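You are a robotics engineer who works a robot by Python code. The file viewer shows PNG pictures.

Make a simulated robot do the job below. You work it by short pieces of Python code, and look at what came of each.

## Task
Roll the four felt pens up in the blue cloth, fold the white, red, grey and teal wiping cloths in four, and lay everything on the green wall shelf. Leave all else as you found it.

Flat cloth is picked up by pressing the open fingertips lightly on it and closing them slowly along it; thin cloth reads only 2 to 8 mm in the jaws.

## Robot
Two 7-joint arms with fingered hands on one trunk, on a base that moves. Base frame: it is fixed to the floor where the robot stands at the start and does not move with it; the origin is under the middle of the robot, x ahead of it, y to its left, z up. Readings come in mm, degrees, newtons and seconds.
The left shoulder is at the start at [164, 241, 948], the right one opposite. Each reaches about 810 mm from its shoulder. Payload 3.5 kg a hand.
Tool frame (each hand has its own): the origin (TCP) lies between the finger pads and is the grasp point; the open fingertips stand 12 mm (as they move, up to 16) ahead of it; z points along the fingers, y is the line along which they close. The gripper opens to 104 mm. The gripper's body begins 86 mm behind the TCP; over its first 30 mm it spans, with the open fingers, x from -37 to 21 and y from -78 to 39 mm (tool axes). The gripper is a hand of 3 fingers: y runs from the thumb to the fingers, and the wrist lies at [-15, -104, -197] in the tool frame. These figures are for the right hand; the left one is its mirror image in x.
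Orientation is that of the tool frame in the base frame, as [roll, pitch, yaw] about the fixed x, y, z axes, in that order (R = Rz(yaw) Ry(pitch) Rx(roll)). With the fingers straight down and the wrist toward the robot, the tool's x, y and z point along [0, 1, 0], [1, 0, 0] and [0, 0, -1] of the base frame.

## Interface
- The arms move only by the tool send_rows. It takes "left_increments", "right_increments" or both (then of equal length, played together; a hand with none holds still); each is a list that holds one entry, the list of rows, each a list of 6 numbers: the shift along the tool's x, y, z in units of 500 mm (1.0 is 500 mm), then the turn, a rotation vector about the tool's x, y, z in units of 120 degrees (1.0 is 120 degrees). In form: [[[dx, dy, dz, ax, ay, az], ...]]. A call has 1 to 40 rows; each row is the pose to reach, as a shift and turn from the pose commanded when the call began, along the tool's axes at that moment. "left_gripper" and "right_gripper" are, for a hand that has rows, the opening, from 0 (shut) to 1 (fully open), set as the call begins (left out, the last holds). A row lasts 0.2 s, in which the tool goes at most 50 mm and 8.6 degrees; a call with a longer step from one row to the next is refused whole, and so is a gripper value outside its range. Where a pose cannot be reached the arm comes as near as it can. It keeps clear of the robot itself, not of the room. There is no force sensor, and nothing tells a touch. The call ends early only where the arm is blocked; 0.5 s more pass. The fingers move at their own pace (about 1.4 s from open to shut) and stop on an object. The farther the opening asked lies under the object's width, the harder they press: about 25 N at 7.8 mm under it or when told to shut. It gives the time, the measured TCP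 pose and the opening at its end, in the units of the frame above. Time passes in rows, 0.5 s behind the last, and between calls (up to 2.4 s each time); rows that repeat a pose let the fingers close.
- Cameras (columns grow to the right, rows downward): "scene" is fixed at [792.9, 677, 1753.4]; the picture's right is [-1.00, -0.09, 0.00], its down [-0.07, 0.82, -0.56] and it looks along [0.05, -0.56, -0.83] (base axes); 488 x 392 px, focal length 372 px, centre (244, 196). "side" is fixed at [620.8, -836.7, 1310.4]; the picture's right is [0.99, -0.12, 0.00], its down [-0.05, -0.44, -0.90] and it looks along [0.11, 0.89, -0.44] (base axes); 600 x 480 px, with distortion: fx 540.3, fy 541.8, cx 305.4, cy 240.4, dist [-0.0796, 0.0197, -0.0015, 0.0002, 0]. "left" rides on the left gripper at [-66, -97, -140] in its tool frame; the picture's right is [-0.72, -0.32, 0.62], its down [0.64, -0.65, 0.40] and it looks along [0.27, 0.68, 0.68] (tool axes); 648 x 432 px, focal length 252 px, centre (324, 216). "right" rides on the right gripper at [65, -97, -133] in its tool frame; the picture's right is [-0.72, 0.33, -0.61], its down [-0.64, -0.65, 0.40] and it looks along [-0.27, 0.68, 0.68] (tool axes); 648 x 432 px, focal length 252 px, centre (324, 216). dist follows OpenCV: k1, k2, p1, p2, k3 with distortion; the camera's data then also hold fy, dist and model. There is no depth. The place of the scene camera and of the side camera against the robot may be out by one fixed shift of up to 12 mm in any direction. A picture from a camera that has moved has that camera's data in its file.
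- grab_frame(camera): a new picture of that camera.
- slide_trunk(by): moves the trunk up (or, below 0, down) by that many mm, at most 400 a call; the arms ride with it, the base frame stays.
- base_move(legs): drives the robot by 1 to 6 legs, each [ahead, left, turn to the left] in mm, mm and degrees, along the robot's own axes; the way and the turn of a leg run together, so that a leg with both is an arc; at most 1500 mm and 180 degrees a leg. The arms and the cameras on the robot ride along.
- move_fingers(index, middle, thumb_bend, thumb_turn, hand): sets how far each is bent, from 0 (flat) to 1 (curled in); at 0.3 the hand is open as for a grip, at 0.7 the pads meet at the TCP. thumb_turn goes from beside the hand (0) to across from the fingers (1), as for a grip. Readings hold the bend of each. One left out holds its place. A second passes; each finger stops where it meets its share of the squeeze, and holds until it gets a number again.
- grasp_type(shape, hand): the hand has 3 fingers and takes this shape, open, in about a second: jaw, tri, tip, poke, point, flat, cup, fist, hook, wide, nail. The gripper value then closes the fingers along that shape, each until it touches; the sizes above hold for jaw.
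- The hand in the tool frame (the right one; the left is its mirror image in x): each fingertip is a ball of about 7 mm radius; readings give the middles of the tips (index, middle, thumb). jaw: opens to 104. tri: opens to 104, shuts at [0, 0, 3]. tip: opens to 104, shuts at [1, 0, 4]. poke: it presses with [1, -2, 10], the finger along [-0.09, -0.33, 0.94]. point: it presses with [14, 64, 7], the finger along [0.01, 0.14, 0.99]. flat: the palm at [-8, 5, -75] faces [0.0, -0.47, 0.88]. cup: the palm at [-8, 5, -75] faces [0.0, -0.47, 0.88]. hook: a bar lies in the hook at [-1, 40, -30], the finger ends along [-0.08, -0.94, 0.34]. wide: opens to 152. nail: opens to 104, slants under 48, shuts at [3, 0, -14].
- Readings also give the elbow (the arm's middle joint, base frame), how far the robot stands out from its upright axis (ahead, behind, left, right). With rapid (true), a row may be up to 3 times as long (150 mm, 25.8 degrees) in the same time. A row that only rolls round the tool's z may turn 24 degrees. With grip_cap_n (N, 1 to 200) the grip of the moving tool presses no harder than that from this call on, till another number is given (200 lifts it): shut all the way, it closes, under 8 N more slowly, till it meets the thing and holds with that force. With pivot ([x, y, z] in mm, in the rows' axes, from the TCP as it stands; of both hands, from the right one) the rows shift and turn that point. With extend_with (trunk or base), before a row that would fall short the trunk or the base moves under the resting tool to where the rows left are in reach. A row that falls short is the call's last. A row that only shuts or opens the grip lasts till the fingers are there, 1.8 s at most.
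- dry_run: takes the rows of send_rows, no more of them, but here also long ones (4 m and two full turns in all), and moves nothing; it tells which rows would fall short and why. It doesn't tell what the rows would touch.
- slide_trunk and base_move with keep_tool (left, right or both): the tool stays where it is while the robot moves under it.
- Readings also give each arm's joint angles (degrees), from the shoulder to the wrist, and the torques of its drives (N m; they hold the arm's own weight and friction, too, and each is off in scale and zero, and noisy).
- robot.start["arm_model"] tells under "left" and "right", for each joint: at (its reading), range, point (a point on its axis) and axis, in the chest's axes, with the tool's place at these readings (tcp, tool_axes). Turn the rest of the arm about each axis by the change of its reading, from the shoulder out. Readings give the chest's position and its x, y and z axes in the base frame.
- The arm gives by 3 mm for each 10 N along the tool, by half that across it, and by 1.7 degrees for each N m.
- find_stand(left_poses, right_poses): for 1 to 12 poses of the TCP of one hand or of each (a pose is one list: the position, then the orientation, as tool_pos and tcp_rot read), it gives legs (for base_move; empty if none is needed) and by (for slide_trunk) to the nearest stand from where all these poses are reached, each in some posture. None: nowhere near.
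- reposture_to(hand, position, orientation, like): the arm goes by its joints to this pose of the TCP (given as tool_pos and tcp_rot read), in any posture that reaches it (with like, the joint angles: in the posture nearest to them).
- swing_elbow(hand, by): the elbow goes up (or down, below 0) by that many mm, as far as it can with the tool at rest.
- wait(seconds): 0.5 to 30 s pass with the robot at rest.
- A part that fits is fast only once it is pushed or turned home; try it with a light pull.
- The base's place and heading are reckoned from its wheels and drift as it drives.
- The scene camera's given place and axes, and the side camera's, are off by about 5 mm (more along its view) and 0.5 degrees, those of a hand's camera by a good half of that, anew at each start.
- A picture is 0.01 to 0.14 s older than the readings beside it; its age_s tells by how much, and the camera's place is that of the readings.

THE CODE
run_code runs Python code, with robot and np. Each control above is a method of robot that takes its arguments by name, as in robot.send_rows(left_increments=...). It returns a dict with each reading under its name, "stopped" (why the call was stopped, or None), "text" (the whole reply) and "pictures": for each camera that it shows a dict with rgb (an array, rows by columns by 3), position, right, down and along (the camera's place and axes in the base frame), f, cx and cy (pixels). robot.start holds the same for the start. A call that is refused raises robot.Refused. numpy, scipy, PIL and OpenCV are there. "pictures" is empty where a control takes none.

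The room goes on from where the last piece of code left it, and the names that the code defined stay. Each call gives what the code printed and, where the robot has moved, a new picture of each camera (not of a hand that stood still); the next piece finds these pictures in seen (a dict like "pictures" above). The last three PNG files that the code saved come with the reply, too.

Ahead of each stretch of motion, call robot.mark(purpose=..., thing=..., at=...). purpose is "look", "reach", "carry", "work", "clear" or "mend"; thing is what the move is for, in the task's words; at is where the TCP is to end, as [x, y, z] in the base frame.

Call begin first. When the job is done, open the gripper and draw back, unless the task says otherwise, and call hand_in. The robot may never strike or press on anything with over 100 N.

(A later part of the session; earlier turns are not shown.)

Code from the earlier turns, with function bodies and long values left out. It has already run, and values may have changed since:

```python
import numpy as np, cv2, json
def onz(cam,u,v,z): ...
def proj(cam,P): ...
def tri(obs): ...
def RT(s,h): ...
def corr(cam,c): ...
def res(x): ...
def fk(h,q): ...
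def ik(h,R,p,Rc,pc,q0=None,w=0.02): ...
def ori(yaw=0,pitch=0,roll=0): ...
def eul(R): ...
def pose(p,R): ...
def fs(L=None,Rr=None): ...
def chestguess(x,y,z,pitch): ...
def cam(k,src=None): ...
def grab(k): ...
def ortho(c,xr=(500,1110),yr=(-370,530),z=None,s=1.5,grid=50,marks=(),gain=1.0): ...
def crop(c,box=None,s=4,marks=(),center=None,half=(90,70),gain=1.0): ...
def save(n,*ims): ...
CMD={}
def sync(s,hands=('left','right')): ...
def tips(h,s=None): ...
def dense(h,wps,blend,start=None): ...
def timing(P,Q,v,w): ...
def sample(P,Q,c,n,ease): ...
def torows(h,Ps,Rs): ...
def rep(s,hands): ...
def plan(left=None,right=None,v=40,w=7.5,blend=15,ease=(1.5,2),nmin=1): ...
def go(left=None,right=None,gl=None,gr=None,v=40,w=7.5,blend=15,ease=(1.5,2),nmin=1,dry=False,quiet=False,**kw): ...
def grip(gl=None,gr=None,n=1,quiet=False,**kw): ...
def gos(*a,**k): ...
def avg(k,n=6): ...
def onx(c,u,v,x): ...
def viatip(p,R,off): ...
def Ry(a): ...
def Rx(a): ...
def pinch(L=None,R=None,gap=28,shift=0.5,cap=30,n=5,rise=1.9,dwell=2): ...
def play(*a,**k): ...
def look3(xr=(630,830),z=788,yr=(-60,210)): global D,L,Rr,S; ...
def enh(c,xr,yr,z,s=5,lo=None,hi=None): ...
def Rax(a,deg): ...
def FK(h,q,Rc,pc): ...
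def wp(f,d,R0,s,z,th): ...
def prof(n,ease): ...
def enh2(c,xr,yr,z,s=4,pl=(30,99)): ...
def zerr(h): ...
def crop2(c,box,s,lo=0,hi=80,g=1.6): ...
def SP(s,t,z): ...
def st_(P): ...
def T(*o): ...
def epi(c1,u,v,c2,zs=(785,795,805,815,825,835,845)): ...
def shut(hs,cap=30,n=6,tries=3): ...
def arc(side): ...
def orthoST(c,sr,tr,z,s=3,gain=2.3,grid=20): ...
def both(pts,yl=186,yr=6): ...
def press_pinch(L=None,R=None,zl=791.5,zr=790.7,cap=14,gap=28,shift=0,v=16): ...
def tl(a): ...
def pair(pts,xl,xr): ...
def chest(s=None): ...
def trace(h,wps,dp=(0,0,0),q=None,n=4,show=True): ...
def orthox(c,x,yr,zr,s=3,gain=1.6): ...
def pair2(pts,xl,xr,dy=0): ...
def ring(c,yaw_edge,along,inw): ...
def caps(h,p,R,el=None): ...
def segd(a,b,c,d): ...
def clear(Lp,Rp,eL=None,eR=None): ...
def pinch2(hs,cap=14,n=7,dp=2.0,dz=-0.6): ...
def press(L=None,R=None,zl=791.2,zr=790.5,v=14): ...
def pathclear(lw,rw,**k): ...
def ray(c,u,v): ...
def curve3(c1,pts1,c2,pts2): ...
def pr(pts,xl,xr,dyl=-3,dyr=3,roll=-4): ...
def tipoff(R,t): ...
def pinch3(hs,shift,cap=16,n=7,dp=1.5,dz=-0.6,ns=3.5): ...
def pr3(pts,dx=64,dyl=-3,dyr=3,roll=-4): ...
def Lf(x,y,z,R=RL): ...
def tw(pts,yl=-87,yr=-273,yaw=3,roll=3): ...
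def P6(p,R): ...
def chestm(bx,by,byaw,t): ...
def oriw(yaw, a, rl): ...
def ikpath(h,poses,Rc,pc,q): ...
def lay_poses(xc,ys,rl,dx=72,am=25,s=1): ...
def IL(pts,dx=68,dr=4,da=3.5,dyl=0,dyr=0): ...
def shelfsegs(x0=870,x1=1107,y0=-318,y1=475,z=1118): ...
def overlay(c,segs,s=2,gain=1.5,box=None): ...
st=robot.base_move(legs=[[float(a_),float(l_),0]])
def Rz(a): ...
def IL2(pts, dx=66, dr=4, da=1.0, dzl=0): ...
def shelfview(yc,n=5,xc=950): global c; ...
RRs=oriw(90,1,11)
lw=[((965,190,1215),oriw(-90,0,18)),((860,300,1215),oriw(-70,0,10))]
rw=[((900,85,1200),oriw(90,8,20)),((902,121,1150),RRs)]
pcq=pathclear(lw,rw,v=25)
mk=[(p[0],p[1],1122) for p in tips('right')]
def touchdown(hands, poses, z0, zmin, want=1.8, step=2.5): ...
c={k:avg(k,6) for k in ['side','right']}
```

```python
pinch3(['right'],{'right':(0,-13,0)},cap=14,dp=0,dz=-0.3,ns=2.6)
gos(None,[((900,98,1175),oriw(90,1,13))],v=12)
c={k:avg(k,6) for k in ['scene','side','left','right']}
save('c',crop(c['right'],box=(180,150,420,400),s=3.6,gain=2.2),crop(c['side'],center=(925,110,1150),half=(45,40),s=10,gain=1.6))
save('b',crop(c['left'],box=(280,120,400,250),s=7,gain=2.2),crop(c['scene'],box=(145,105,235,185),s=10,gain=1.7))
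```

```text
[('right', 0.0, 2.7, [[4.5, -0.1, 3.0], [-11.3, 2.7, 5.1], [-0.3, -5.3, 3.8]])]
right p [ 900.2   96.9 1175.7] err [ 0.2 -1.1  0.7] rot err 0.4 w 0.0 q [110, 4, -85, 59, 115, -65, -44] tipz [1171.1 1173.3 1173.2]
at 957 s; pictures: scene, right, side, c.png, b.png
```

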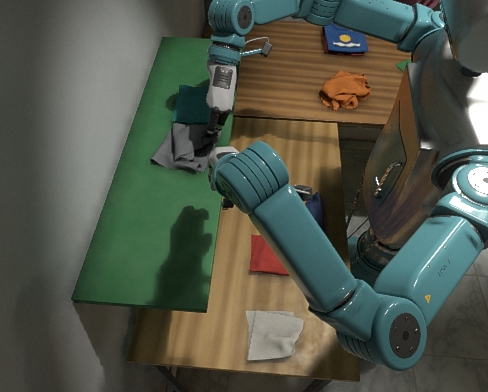

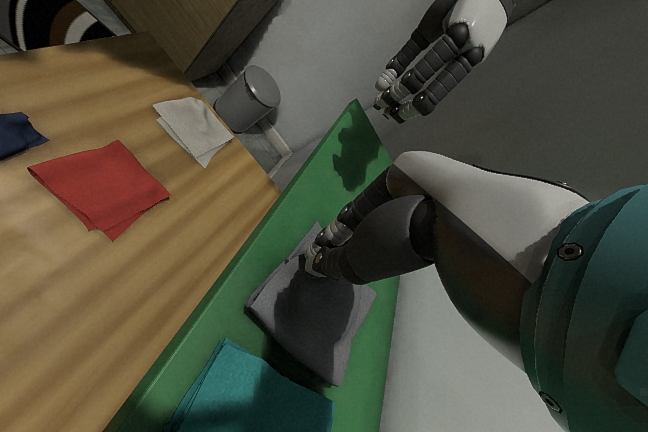

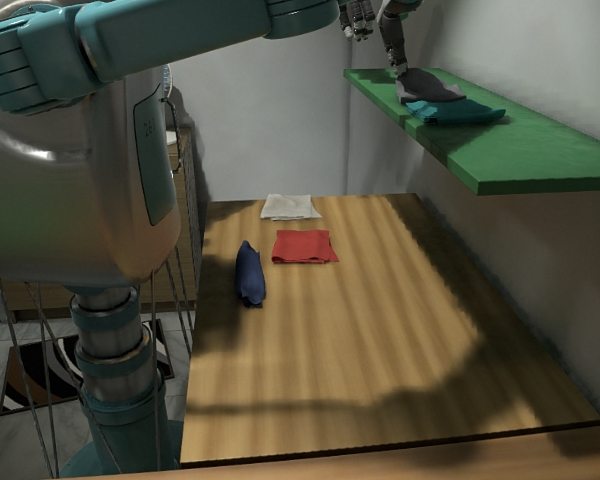

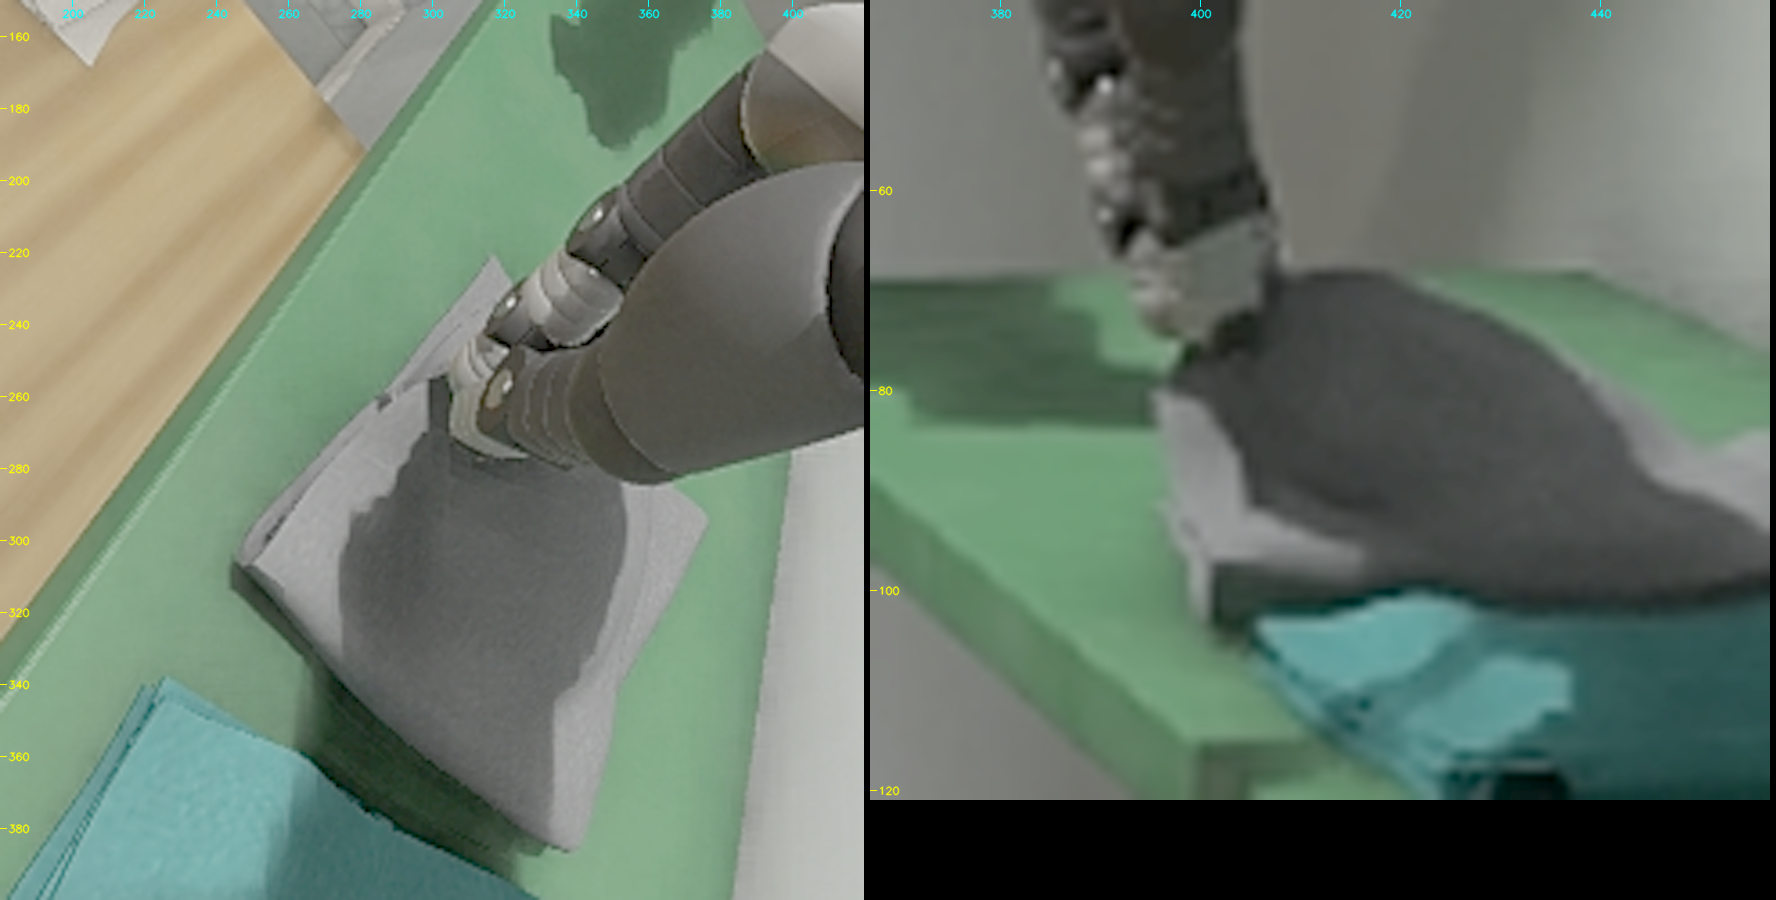

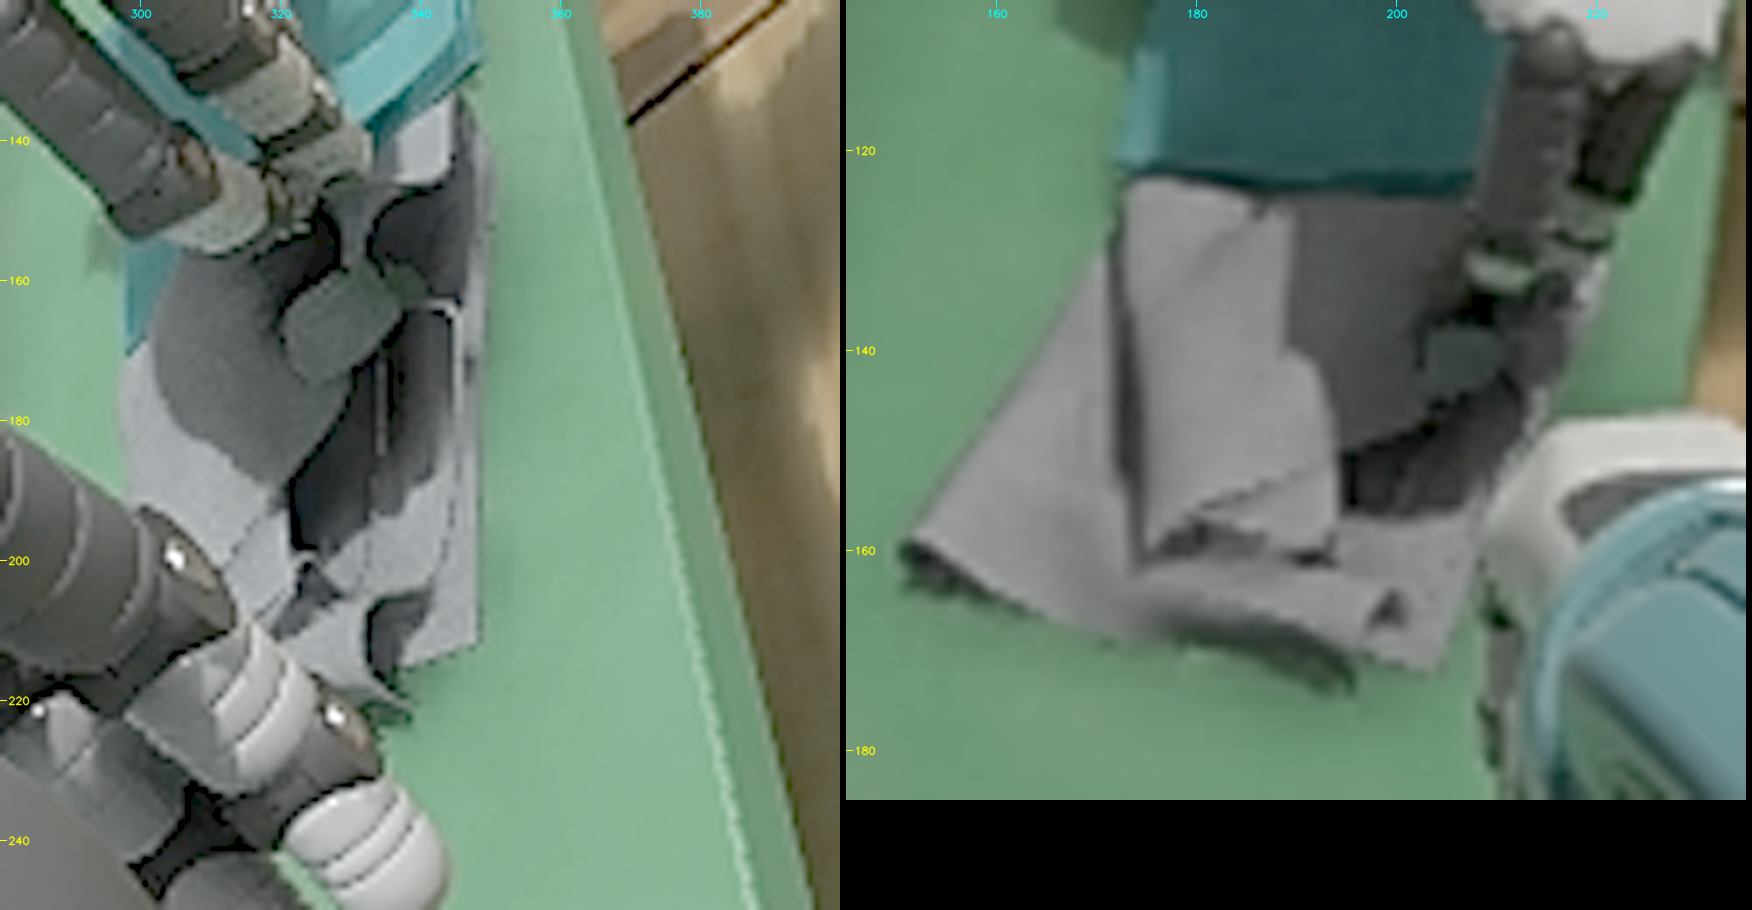

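```python
rw=[((895,115,1250),oriw(90,1,18)),((850,125,1320),oriw(90,1,22)),((750,100,1345),oriw(90,0,20)),((720,-20,1300),oriw(90,0,15)),((725,-200,1200),oriw(90,0,10))]
Rc,pc=chest()
print([(x[1],x[2]) for x in ikpath('right',rw,Rc,pc,np.array(st['right_joint angles']))])
lw=[(tuple(CMD['left'][1]),CMD['left'][0])]
print([clear(lw[0],r) for r in rw])
go(None,rw,dry=True,v=25)
gos(None,rw[:3],v=22,blend=25)
c={k:avg(k,3) for k in ['scene','side','left','right']}
```

```text
[(0.0, 22), (0.0, 23), (0.0, 33), (0.0, 34), (0.0, 32)]
[(57, 'back', 'f2'), (58, 'back', 'f2'), (135, 'back', 'f2'), (232, 'back', 'f2'), (393, 'back', 'back')]
dry 26 ok
right p [ 749.5   98.4 1345.5] err [-0.5 -1.6  0.5] rot err 0.1 w 0.0 q [135, 12, -80, 83, 120, -70, -19] tipz [1340.4 1344.6 1343.3]
at 961 s; pictures: scene, right, side
```

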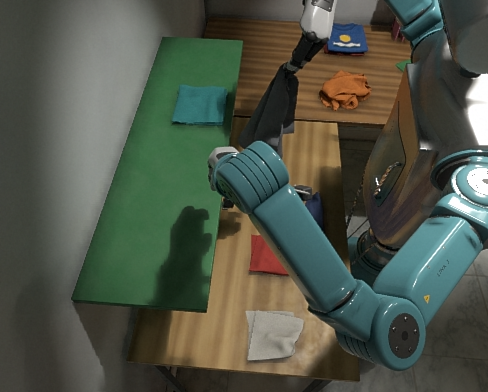

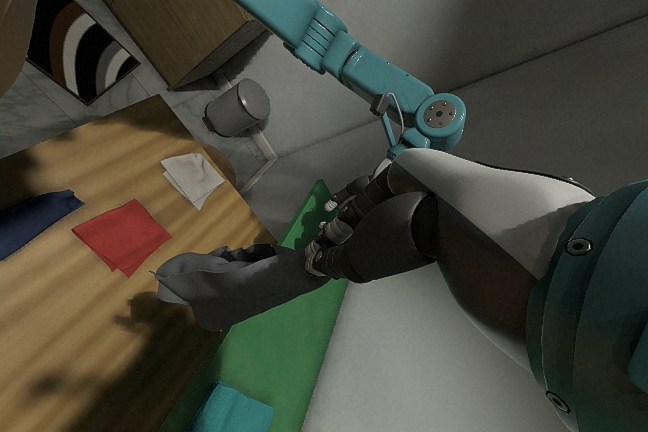

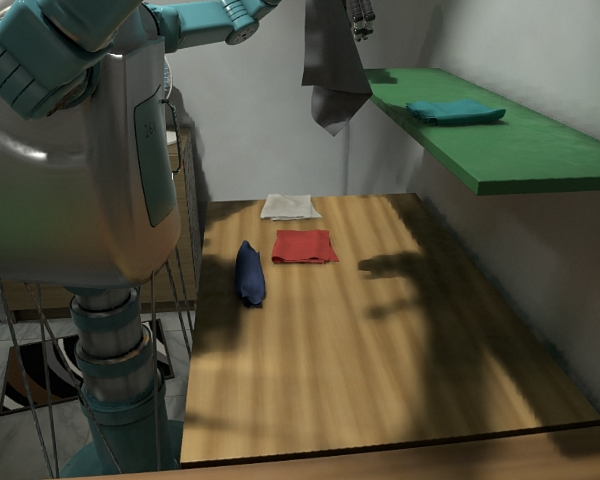

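```python
rw=[((735,-40,1310),oriw(90,0,15)),((740,-230,1125),oriw(90,0,8))]
lw=[((760,300,1215),oriw(-55,0,8)),((720,270,1020),ori(-30,0,0))]
print(pathclear(lw,rw,v=30))
go(lw,rw,dry=True,v=30)
gos(lw,rw,v=30,blend=40,ease=(2.5,3))
c={k:avg(k,5) for k in ['scene','side','left','right']}
save('b',crop(c['side'],center=(740,-230,960),half=(90,140),s=3.5,gain=1.8),crop(c['scene'],center=(740,-230,950),half=(40,55),s=9,gain=1.7))
save('c',crop(c['right'],box=(140,180,420,400),s=3.6,gain=2.2),crop(c['left'],box=(380,0,648,250),s=3.2,gain=2.2))
```

```text
(137, 'back', 'f2', 0)
dry 16 left hand would fall short: row 13, 14, 15, 16 (row 13: joint 4 at its end (1 is at the shoulder); short by 8.0 mm and 1.0 degrees; the last pose is in reach with the trunk moved by 50.0 mm; with extend_with the robot looks for a place from which the rows are in reach)
left fingertips at the last pose, as now bent (base frame): [[735.0, 254.0, 1016.0], [743.0, 269.0, 1016.0], [702.0, 280.0, 1018.0]]
right fingertips at the last pose, as now bent (base frame): [[737.0, -229.0, 1120.0], [752.0, -228.0, 1121.0], [742.0, -236.0, 1122.0]]
dry 17 left hand would fall short: row 14, 15, 16, 17 (row 14: joint 4 at its end (1 is at the shoulder); short by 19.0 mm and 2.0 degrees; the last pose is in reach with the trunk moved by 50.0 mm; with extend_with the robot looks for a place from which the rows are in reach)
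left fingertips at the last pose, as now bent (base frame): [[735.0, 254.0, 1016.0], [743.0, 269.0, 1016.0], [702.0, 280.0, 1018.0]]
right fingertips at the last pose, as now bent (base frame): [[737.0, -229.0, 1120.0], [752.0, -228.0, 1121.0], [742.0, -236.0, 1122.0]]
Traceback (most recent call last):
  File "code388", line 5, in <module>
    gos(lw,rw,v=30,blend=40,ease=(2.5,3))
    ~~~^^^^^^^^^^^^^^^^^^^^^^^^^^^^^^^^^^
  File "code34", line 25, in gos
    if not go(*a,dry=True,**kk): raise RuntimeError('not in reach')
                                 ^^^^^^^^^^^^^^^^^^^^^^^^^^^^^^^^^^
RuntimeError: not in reach
at 963 s; pictures: scene, side
```

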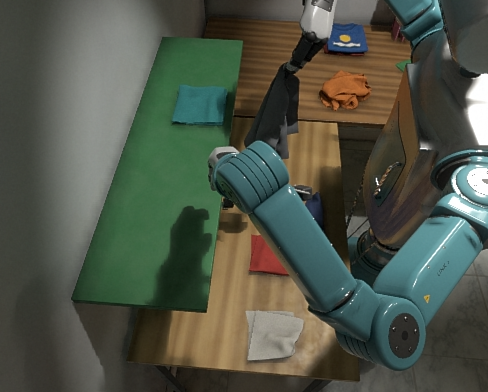

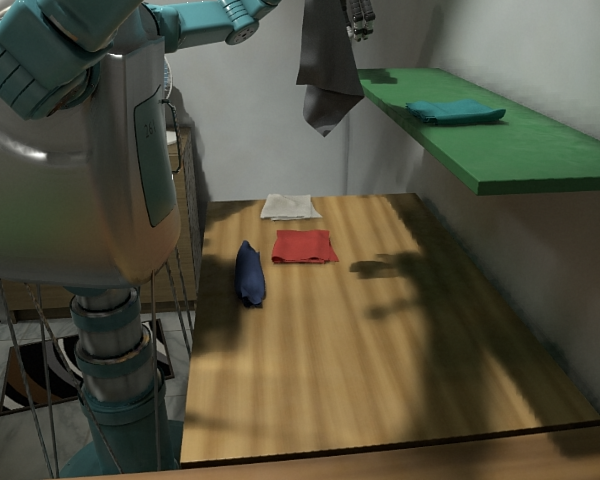

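```python
def drive(x,y,hd=None,keep=None):
    global st
    bx,by,h0=st['robot x, y, heading']; h=np.radians(h0); d=np.array([x-bx,y-by])
    turn=0 if hd is None else hd-h0
    hm=h+np.radians(turn)/2
    a_=d[0]*np.cos(hm)+d[1]*np.sin(hm); l_=-d[0]*np.sin(hm)+d[1]*np.cos(hm)
    kw={} if keep is None else {'keep_tool':keep}
    st=robot.base_move(legs=[[float(a_),float(l_),float(turn)]],**kw); sync(st)
    print('base',st['stopped'],st['robot x, y, heading'],st['left_tool_pos'],st['right_tool_pos'])
drive(250,-70,0)
rw=[((700,-120,1280),oriw(90,0,13)),((740,-230,1125),oriw(90,0,8))]
lw=[((735,190,1150),oriw(-50,0,6)),((720,190,1000),ori(-30,0,0))]
print(pathclear(lw,rw,v=30))
gos(lw,rw,v=30,blend=40,ease=(2.5,3))
c={k:avg(k,5) for k in ['scene','side','left','right']}
save('b',crop(c['side'],center=(740,-230,960),half=(90,140),s=3.5,gain=1.8),crop(c['scene'],center=(740,-230,950),half=(40,55),s=9,gain=1.7))
save('c',crop(c['right'],box=(140,180,420,400),s=3.6,gain=2.2),crop(c['left'],box=(380,0,648,250),s=3.2,gain=2.2))
```

```text
base None [244.5, -74.8, -0.1] [738.6, 211.2, 1215.1] [642.3, 3.0, 1345.0]
(139, 'back', 'f2', 0)
left p [ 718.8  189.5 1000.4] err [-1.2 -0.5  0.4] rot err 0.1 w 24.9 q [63, 69, -58, 119, 69, -61, 19] tipz [996.7 996.6 997.6]
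right p [ 739.9 -230.2 1124.9] err [-0.1 -0.2 -0.1] rot err 0.1 w 0.0 q [106, 48, -87, 95, 118, -68, -46] tipz [1120.5 1121.4 1121.7]
at 972 s; pictures: scene, right, left, side, b.png, c.png
```

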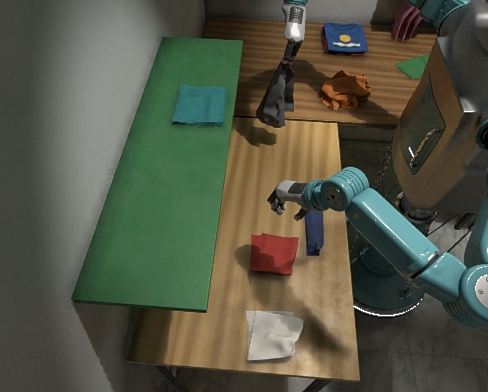

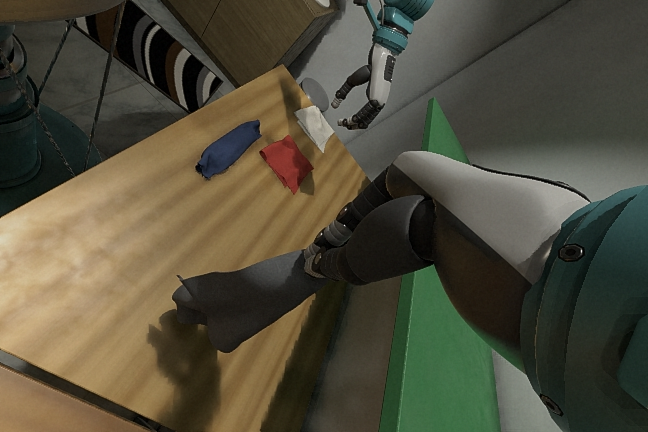

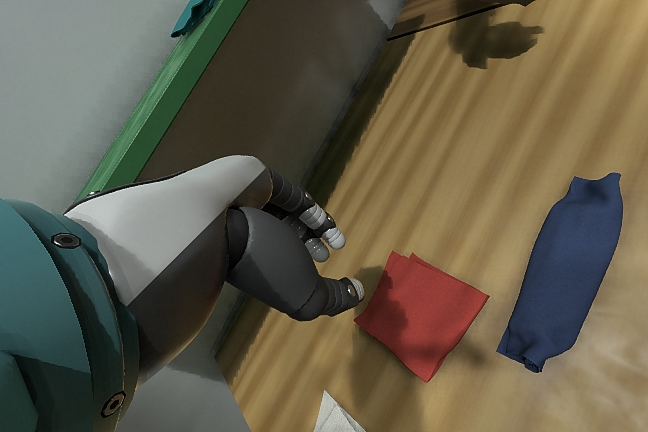

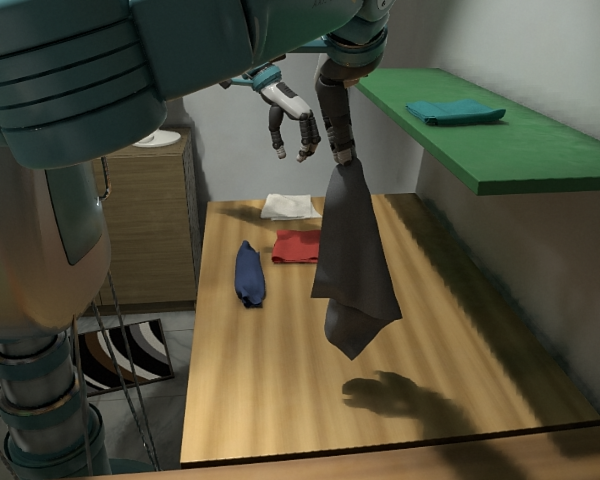

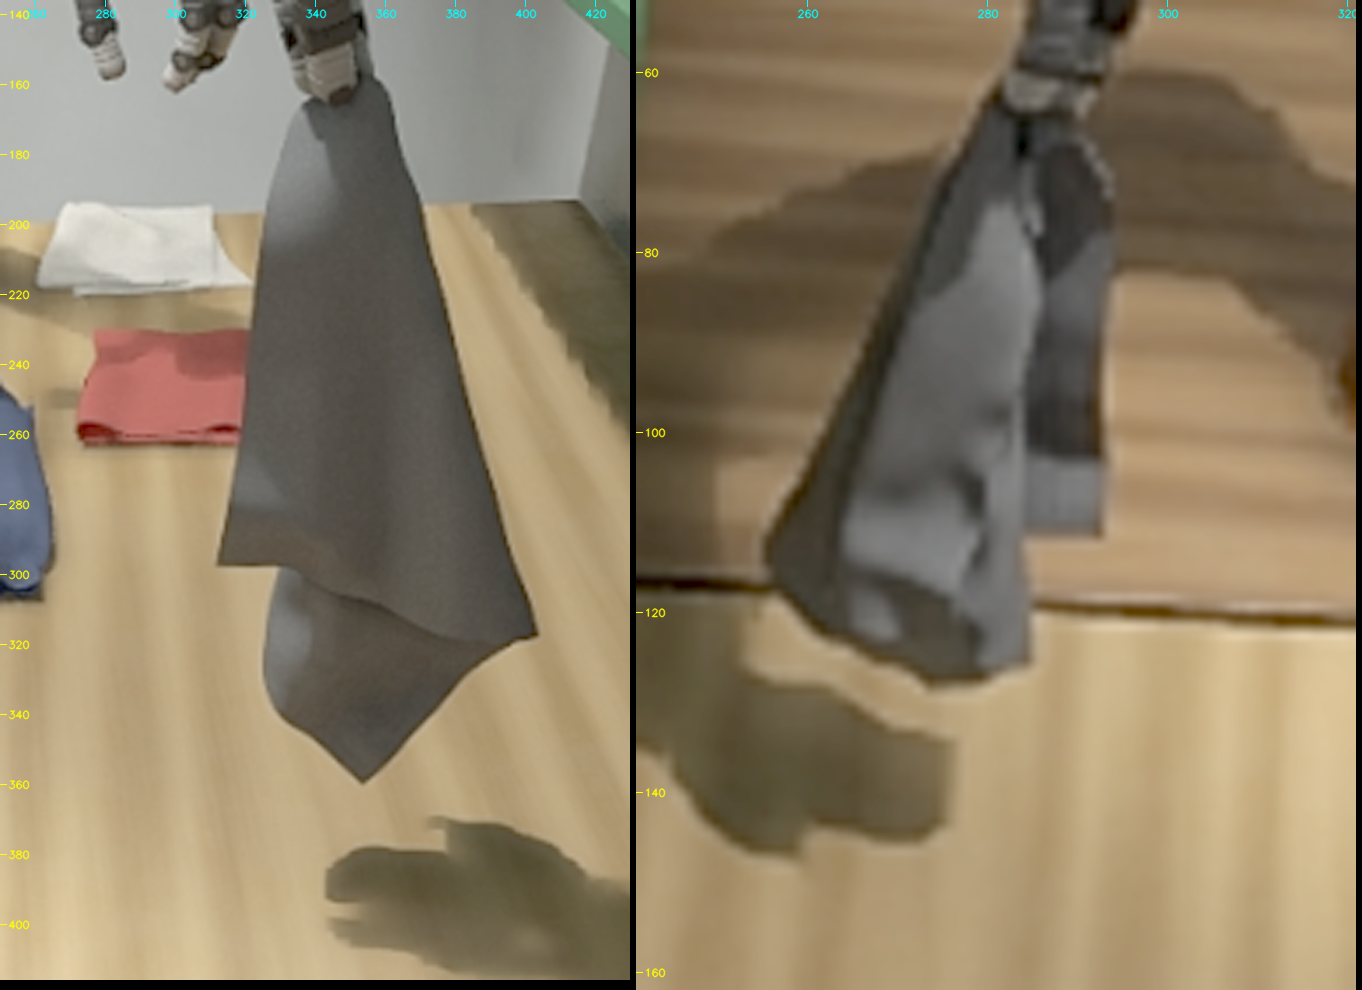

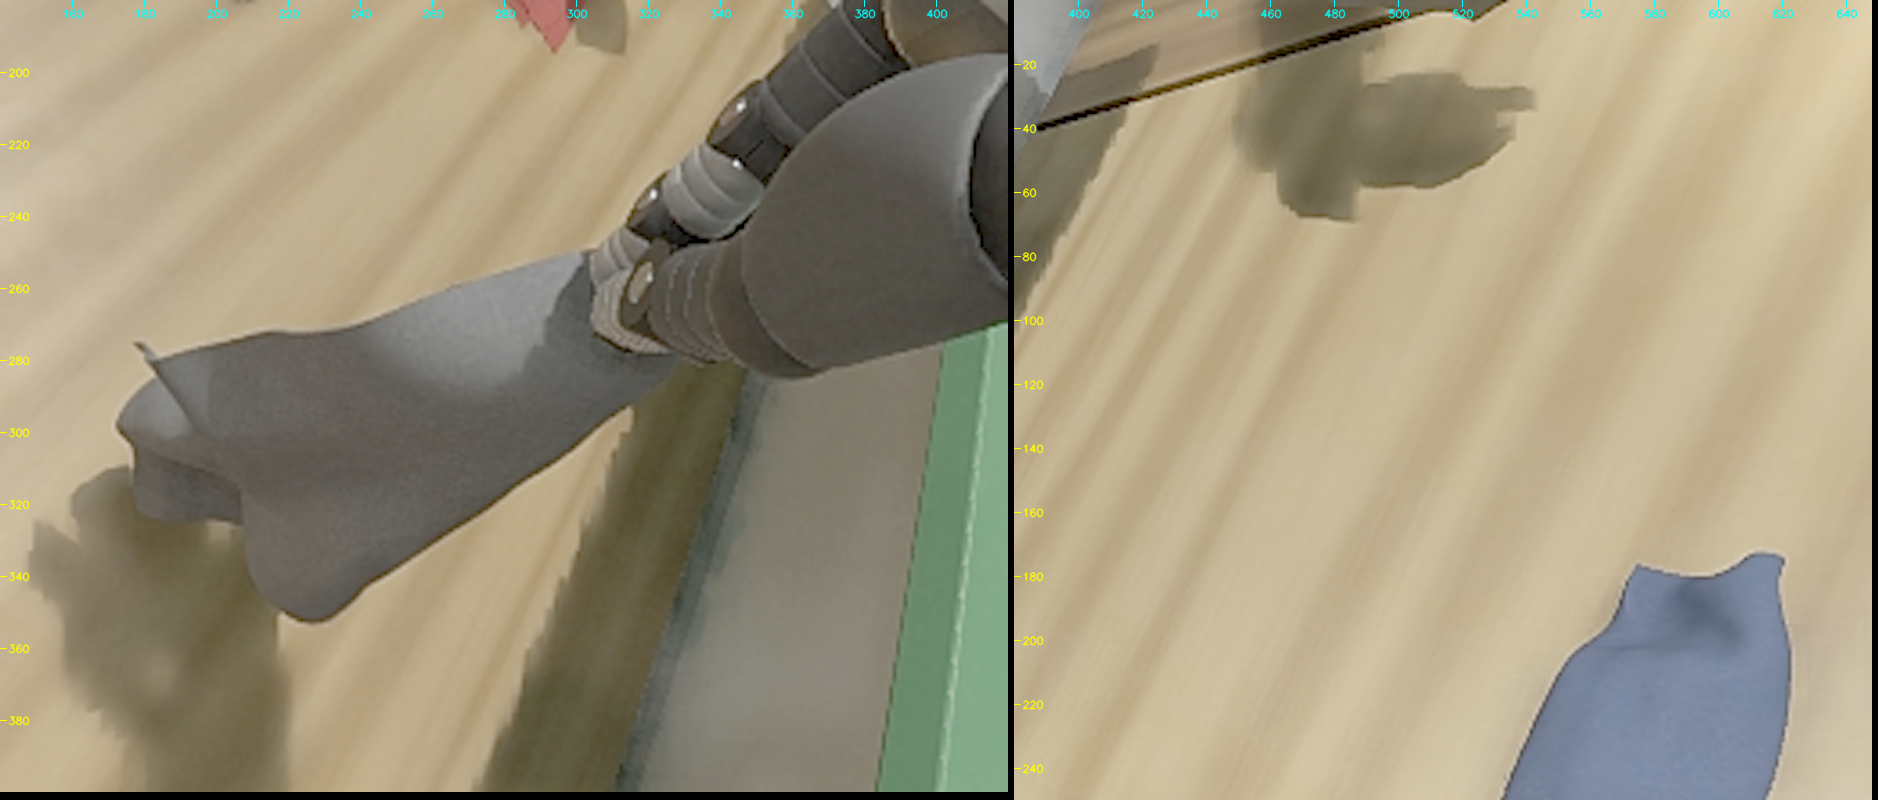

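```python
print(T((c['side'],353,359),(c['right'],178,322)));print(T((c['side'],312,297),(c['right'],177,275)))
def RY(yaw,a,rl): return Rz(yaw-90)@oriw(90,a,rl)
rw=[((775,-238,1100),RY(100,0,8)),((772,-215,1060),RY(103,0,8)),((738,-105,935),RY(106,3,7)),((703,0,830),RY(108,12,6)),((694,28,806),RY(108,14,5))]
print([clear(CMD['left'][::-1],r) for r in rw])
Rc,pc=chest(); print([(x[1],x[2]) for x in ikpath('right',rw,Rc,pc,np.array(st['right_joint angles']))])
gos(None,rw,v=22,blend=15)
c={k:avg(k,5) for k in ['scene','side','left','right']}
save('a',ortho(c['scene'],(580,900),(-340,100),z=784,s=2,gain=1.5),ortho(c['right'],(580,900),(-340,100),z=784,s=2,gain=1.8))
save('b',crop(c['side'],center=(740,-120,790),half=(90,90),s=5,gain=1.6))
```

```text
[ 755.4 -255.4  843.1] s,t,z [ 606.3 -517.3  843.1] [0.5, 0.5]
[ 755.4 -255.4  843.1]
[ 700.4 -236.   934.7] s,t,z [ 562.4 -478.9  934.7] [0.9, 0.9]
[ 700.4 -236.   934.7]
[(319, 'back', 'f2'), (294, 'back', 'f2'), (199, 'f2', 'back'), (143, 'idx', 'back'), (133, 'idx', 'back')]
[(0.0, 33), (0.0, 36), (0.0, 47), (0.0, 30), (0.0, 24)]
right p [693.7  28.5 806.1] err [-0.3  0.5  0.1] rot err 0.3 w 0.0 q [65, 3, -88, 52, 118, -48, -87] tipz [802.5 802.8 801.3]
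at 978 s; pictures: scene, right, side, a.png, b.png
```

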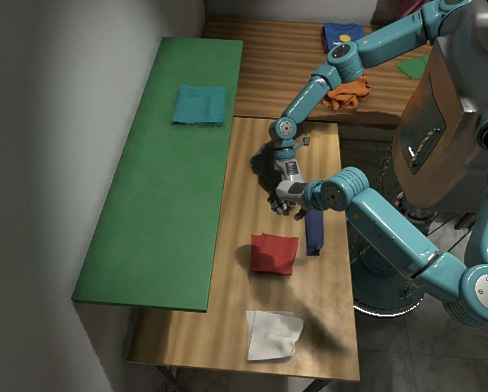

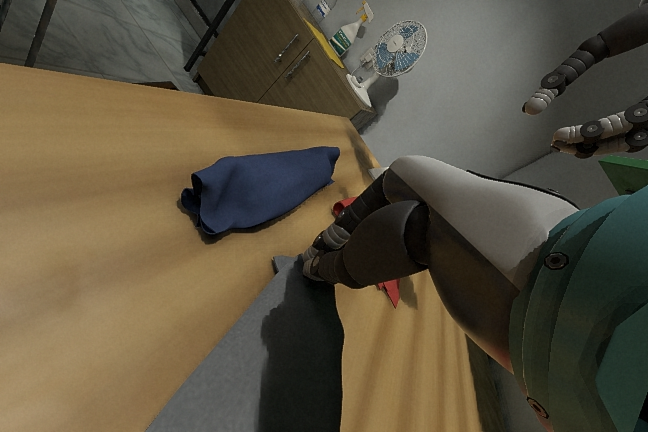

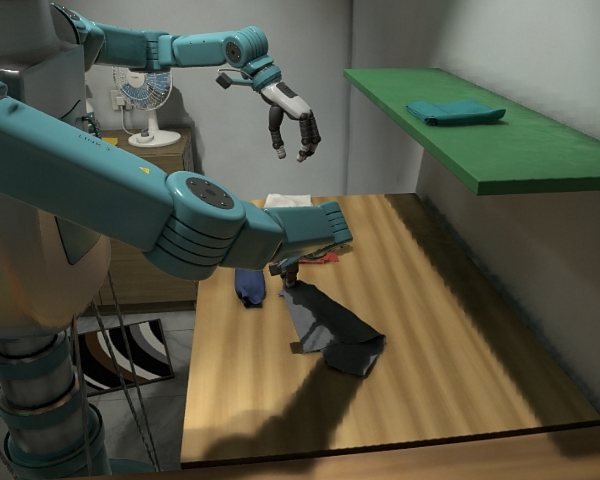

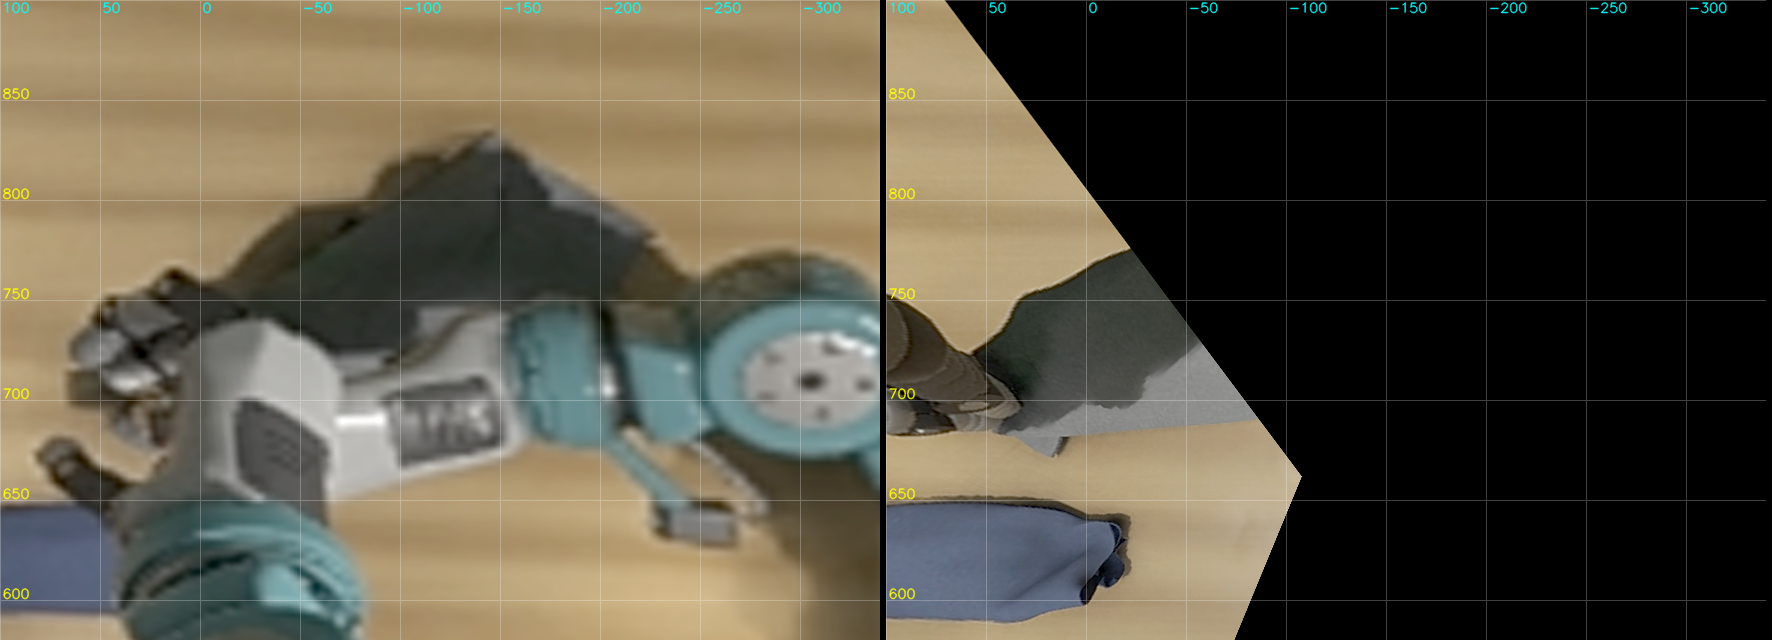

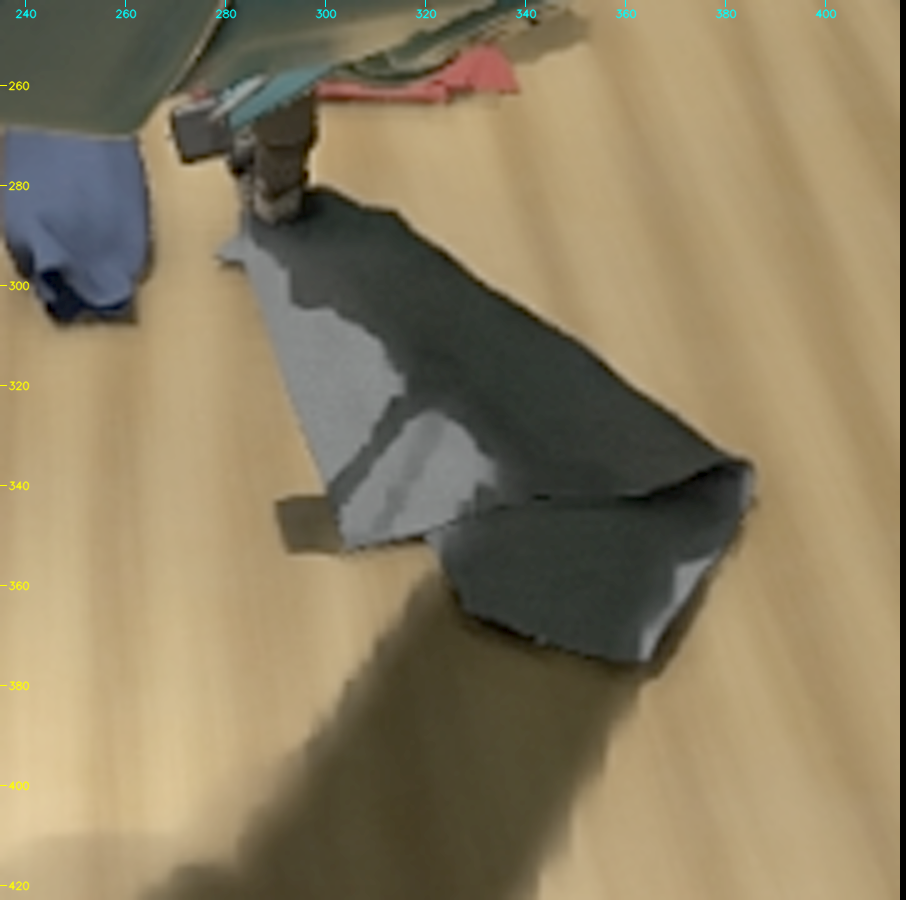

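```python
rw=[((715,42,822),RY(100,24,5)),((735,46,828),RY(95,28,5)),((737,34,806),RY(92,18,4)),((737,28,797),RY(92,4,4))]
print([clear(CMD['left'][::-1],r) for r in rw])
gos(None,rw,v=12,w=6,blend=6)
c={k:avg(k,5) for k in ['scene','side','left','right']}
save('c',crop(c['right'],box=(220,180,440,400),s=3.6,gain=2.2),crop(c['left'],center=(735,20,790),half=(60,60),s=6.5,gain=2.2))
save('b',crop(c['side'],center=(740,-80,790),half=(90,90),s=5,gain=1.6))
```

```text
[(122, 'idx', 'back'), (122, 'idx', 'back'), (126, 'idx', 'back'), (119, 'idx', 'back')]
right p [737.   28.3 798.1] err [0.  0.3 1.1] rot err 0.3 w 0.0 q [72, -1, -100, 50, 112, -36, -61] tipz [794.1 794.1 794.7]
at 981 s; pictures: scene, right, side, c.png, b.png
```

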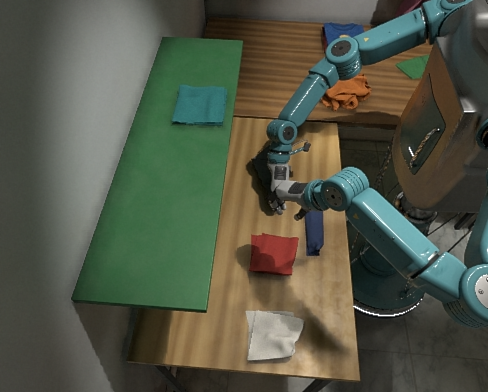

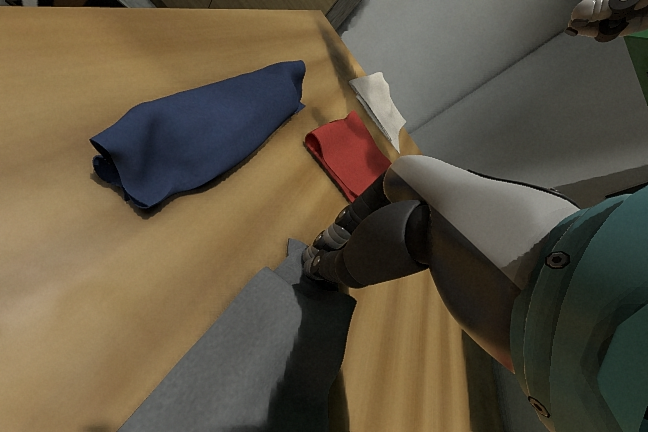

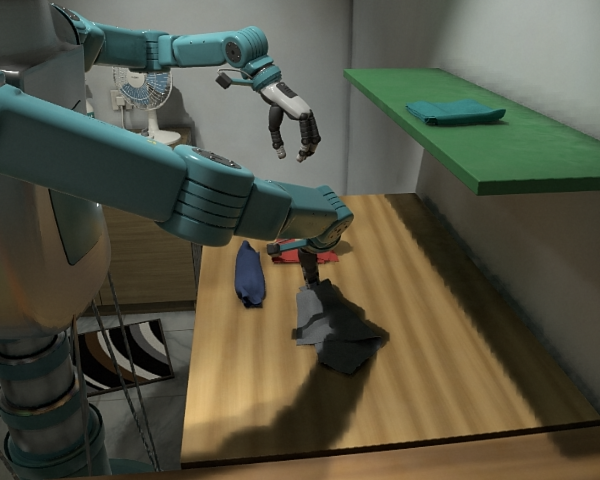

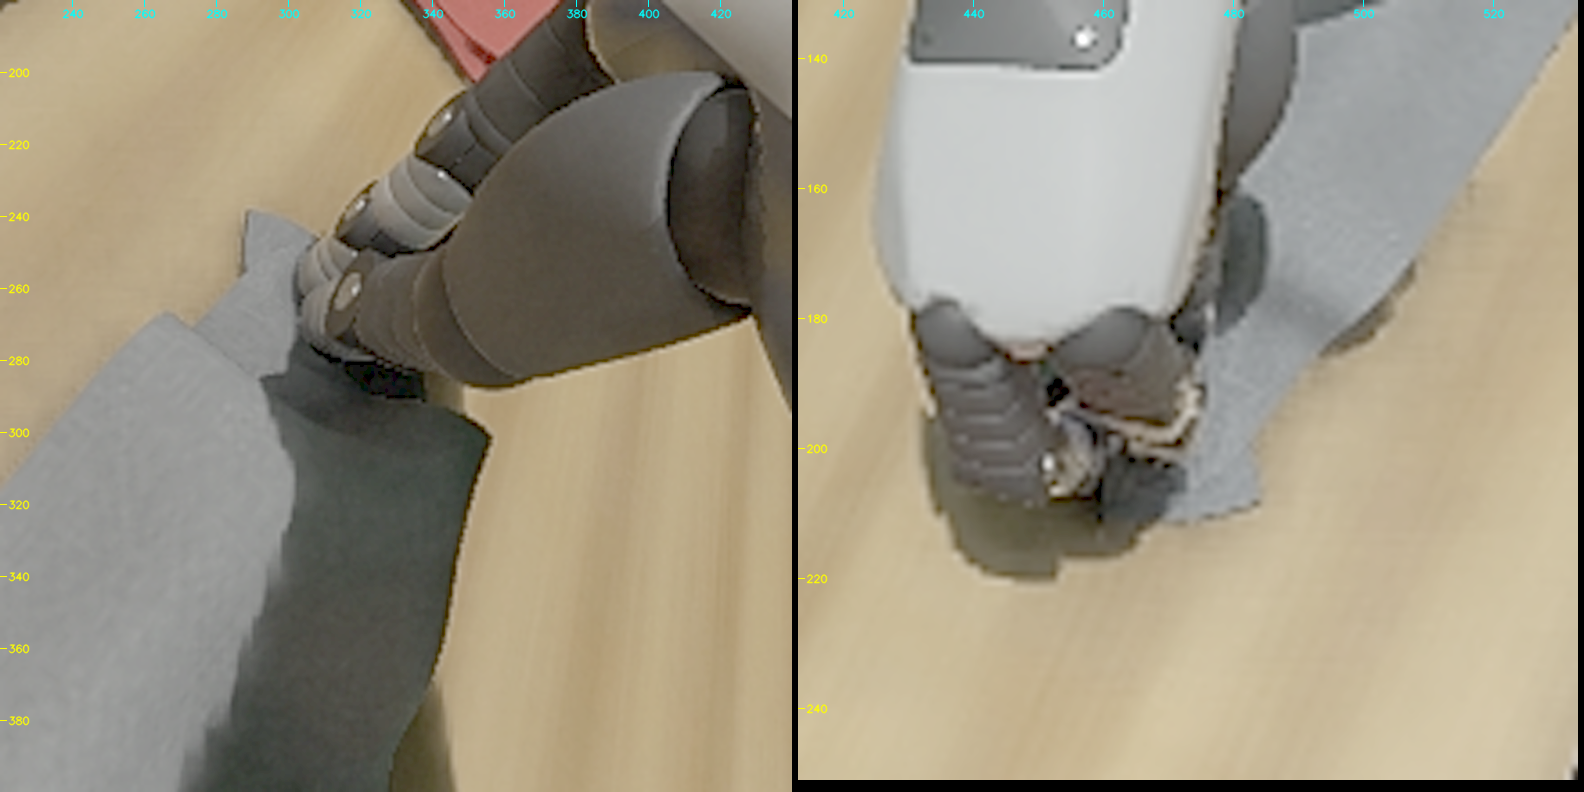

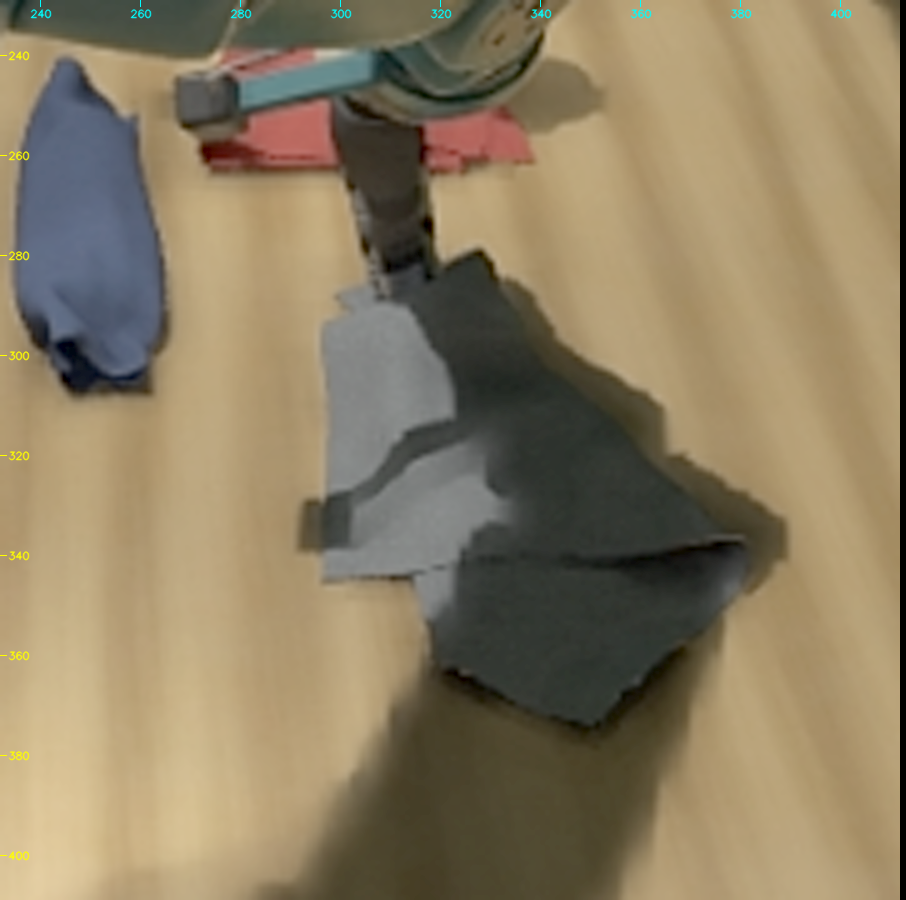

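```python
R_=RY(92,1,4)
gos(None,[((737,40,792.6),R_)],v=6)
print(zerr('right'))
gos(None,[((737,54,792.8),R_)],gr=26,v=5,ease=(0.01,0.01),nmin=3)
rw=[((735,50,825),RY(88,1,4)),((700,-60,900),RY(50,0,3)),((690,-150,900),ori(15,0,0))]
print([clear(CMD['left'][::-1],r) for r in rw])
gos(None,rw,v=30,blend=25)
c={k:avg(k,5) for k in ['scene','side','left','right']}
save('a',ortho(c['scene'],(580,900),(-300,120),z=784,s=2.2,gain=1.5),ortho(c['left'],(580,900),(-300,120),z=784,s=2.2,gain=1.8))
save('b',crop(c['side'],center=(740,-80,790),half=(90,90),s=5,gain=1.6),ortho(c['right'],(580,900),(-300,120),z=784,s=2.2,gain=1.8))
```

```text
right p [737.3  40.7 794.7] err [0.3 0.7 2.1] rot err 0.3 w 0.0 q [69, -6, -95, 44, 104, -40, -58] tipz [790.7 790.4 791.1]
2.1000000000000227
right p [736.3  55.2 793.5] err [-0.7  1.2  0.7] rot err 0.3 w 32.2 q [69, -9, -94, 39, 104, -41, -60] tipz [789.2 791.1 790.8]
[(81, 'idx', 'back'), (158, 'f2', 'back'), (267, 'cam', 'cam')]
right p [ 689.7 -149.5  900.8] err [-0.3  0.5  0.8] rot err 0.2 w 28.3 q [74, 35, -93, 120, 30, -75, 78] tipz [896.5 897.2 897.6]
at 986 s; pictures: scene, right, side, a.png, b.png
```

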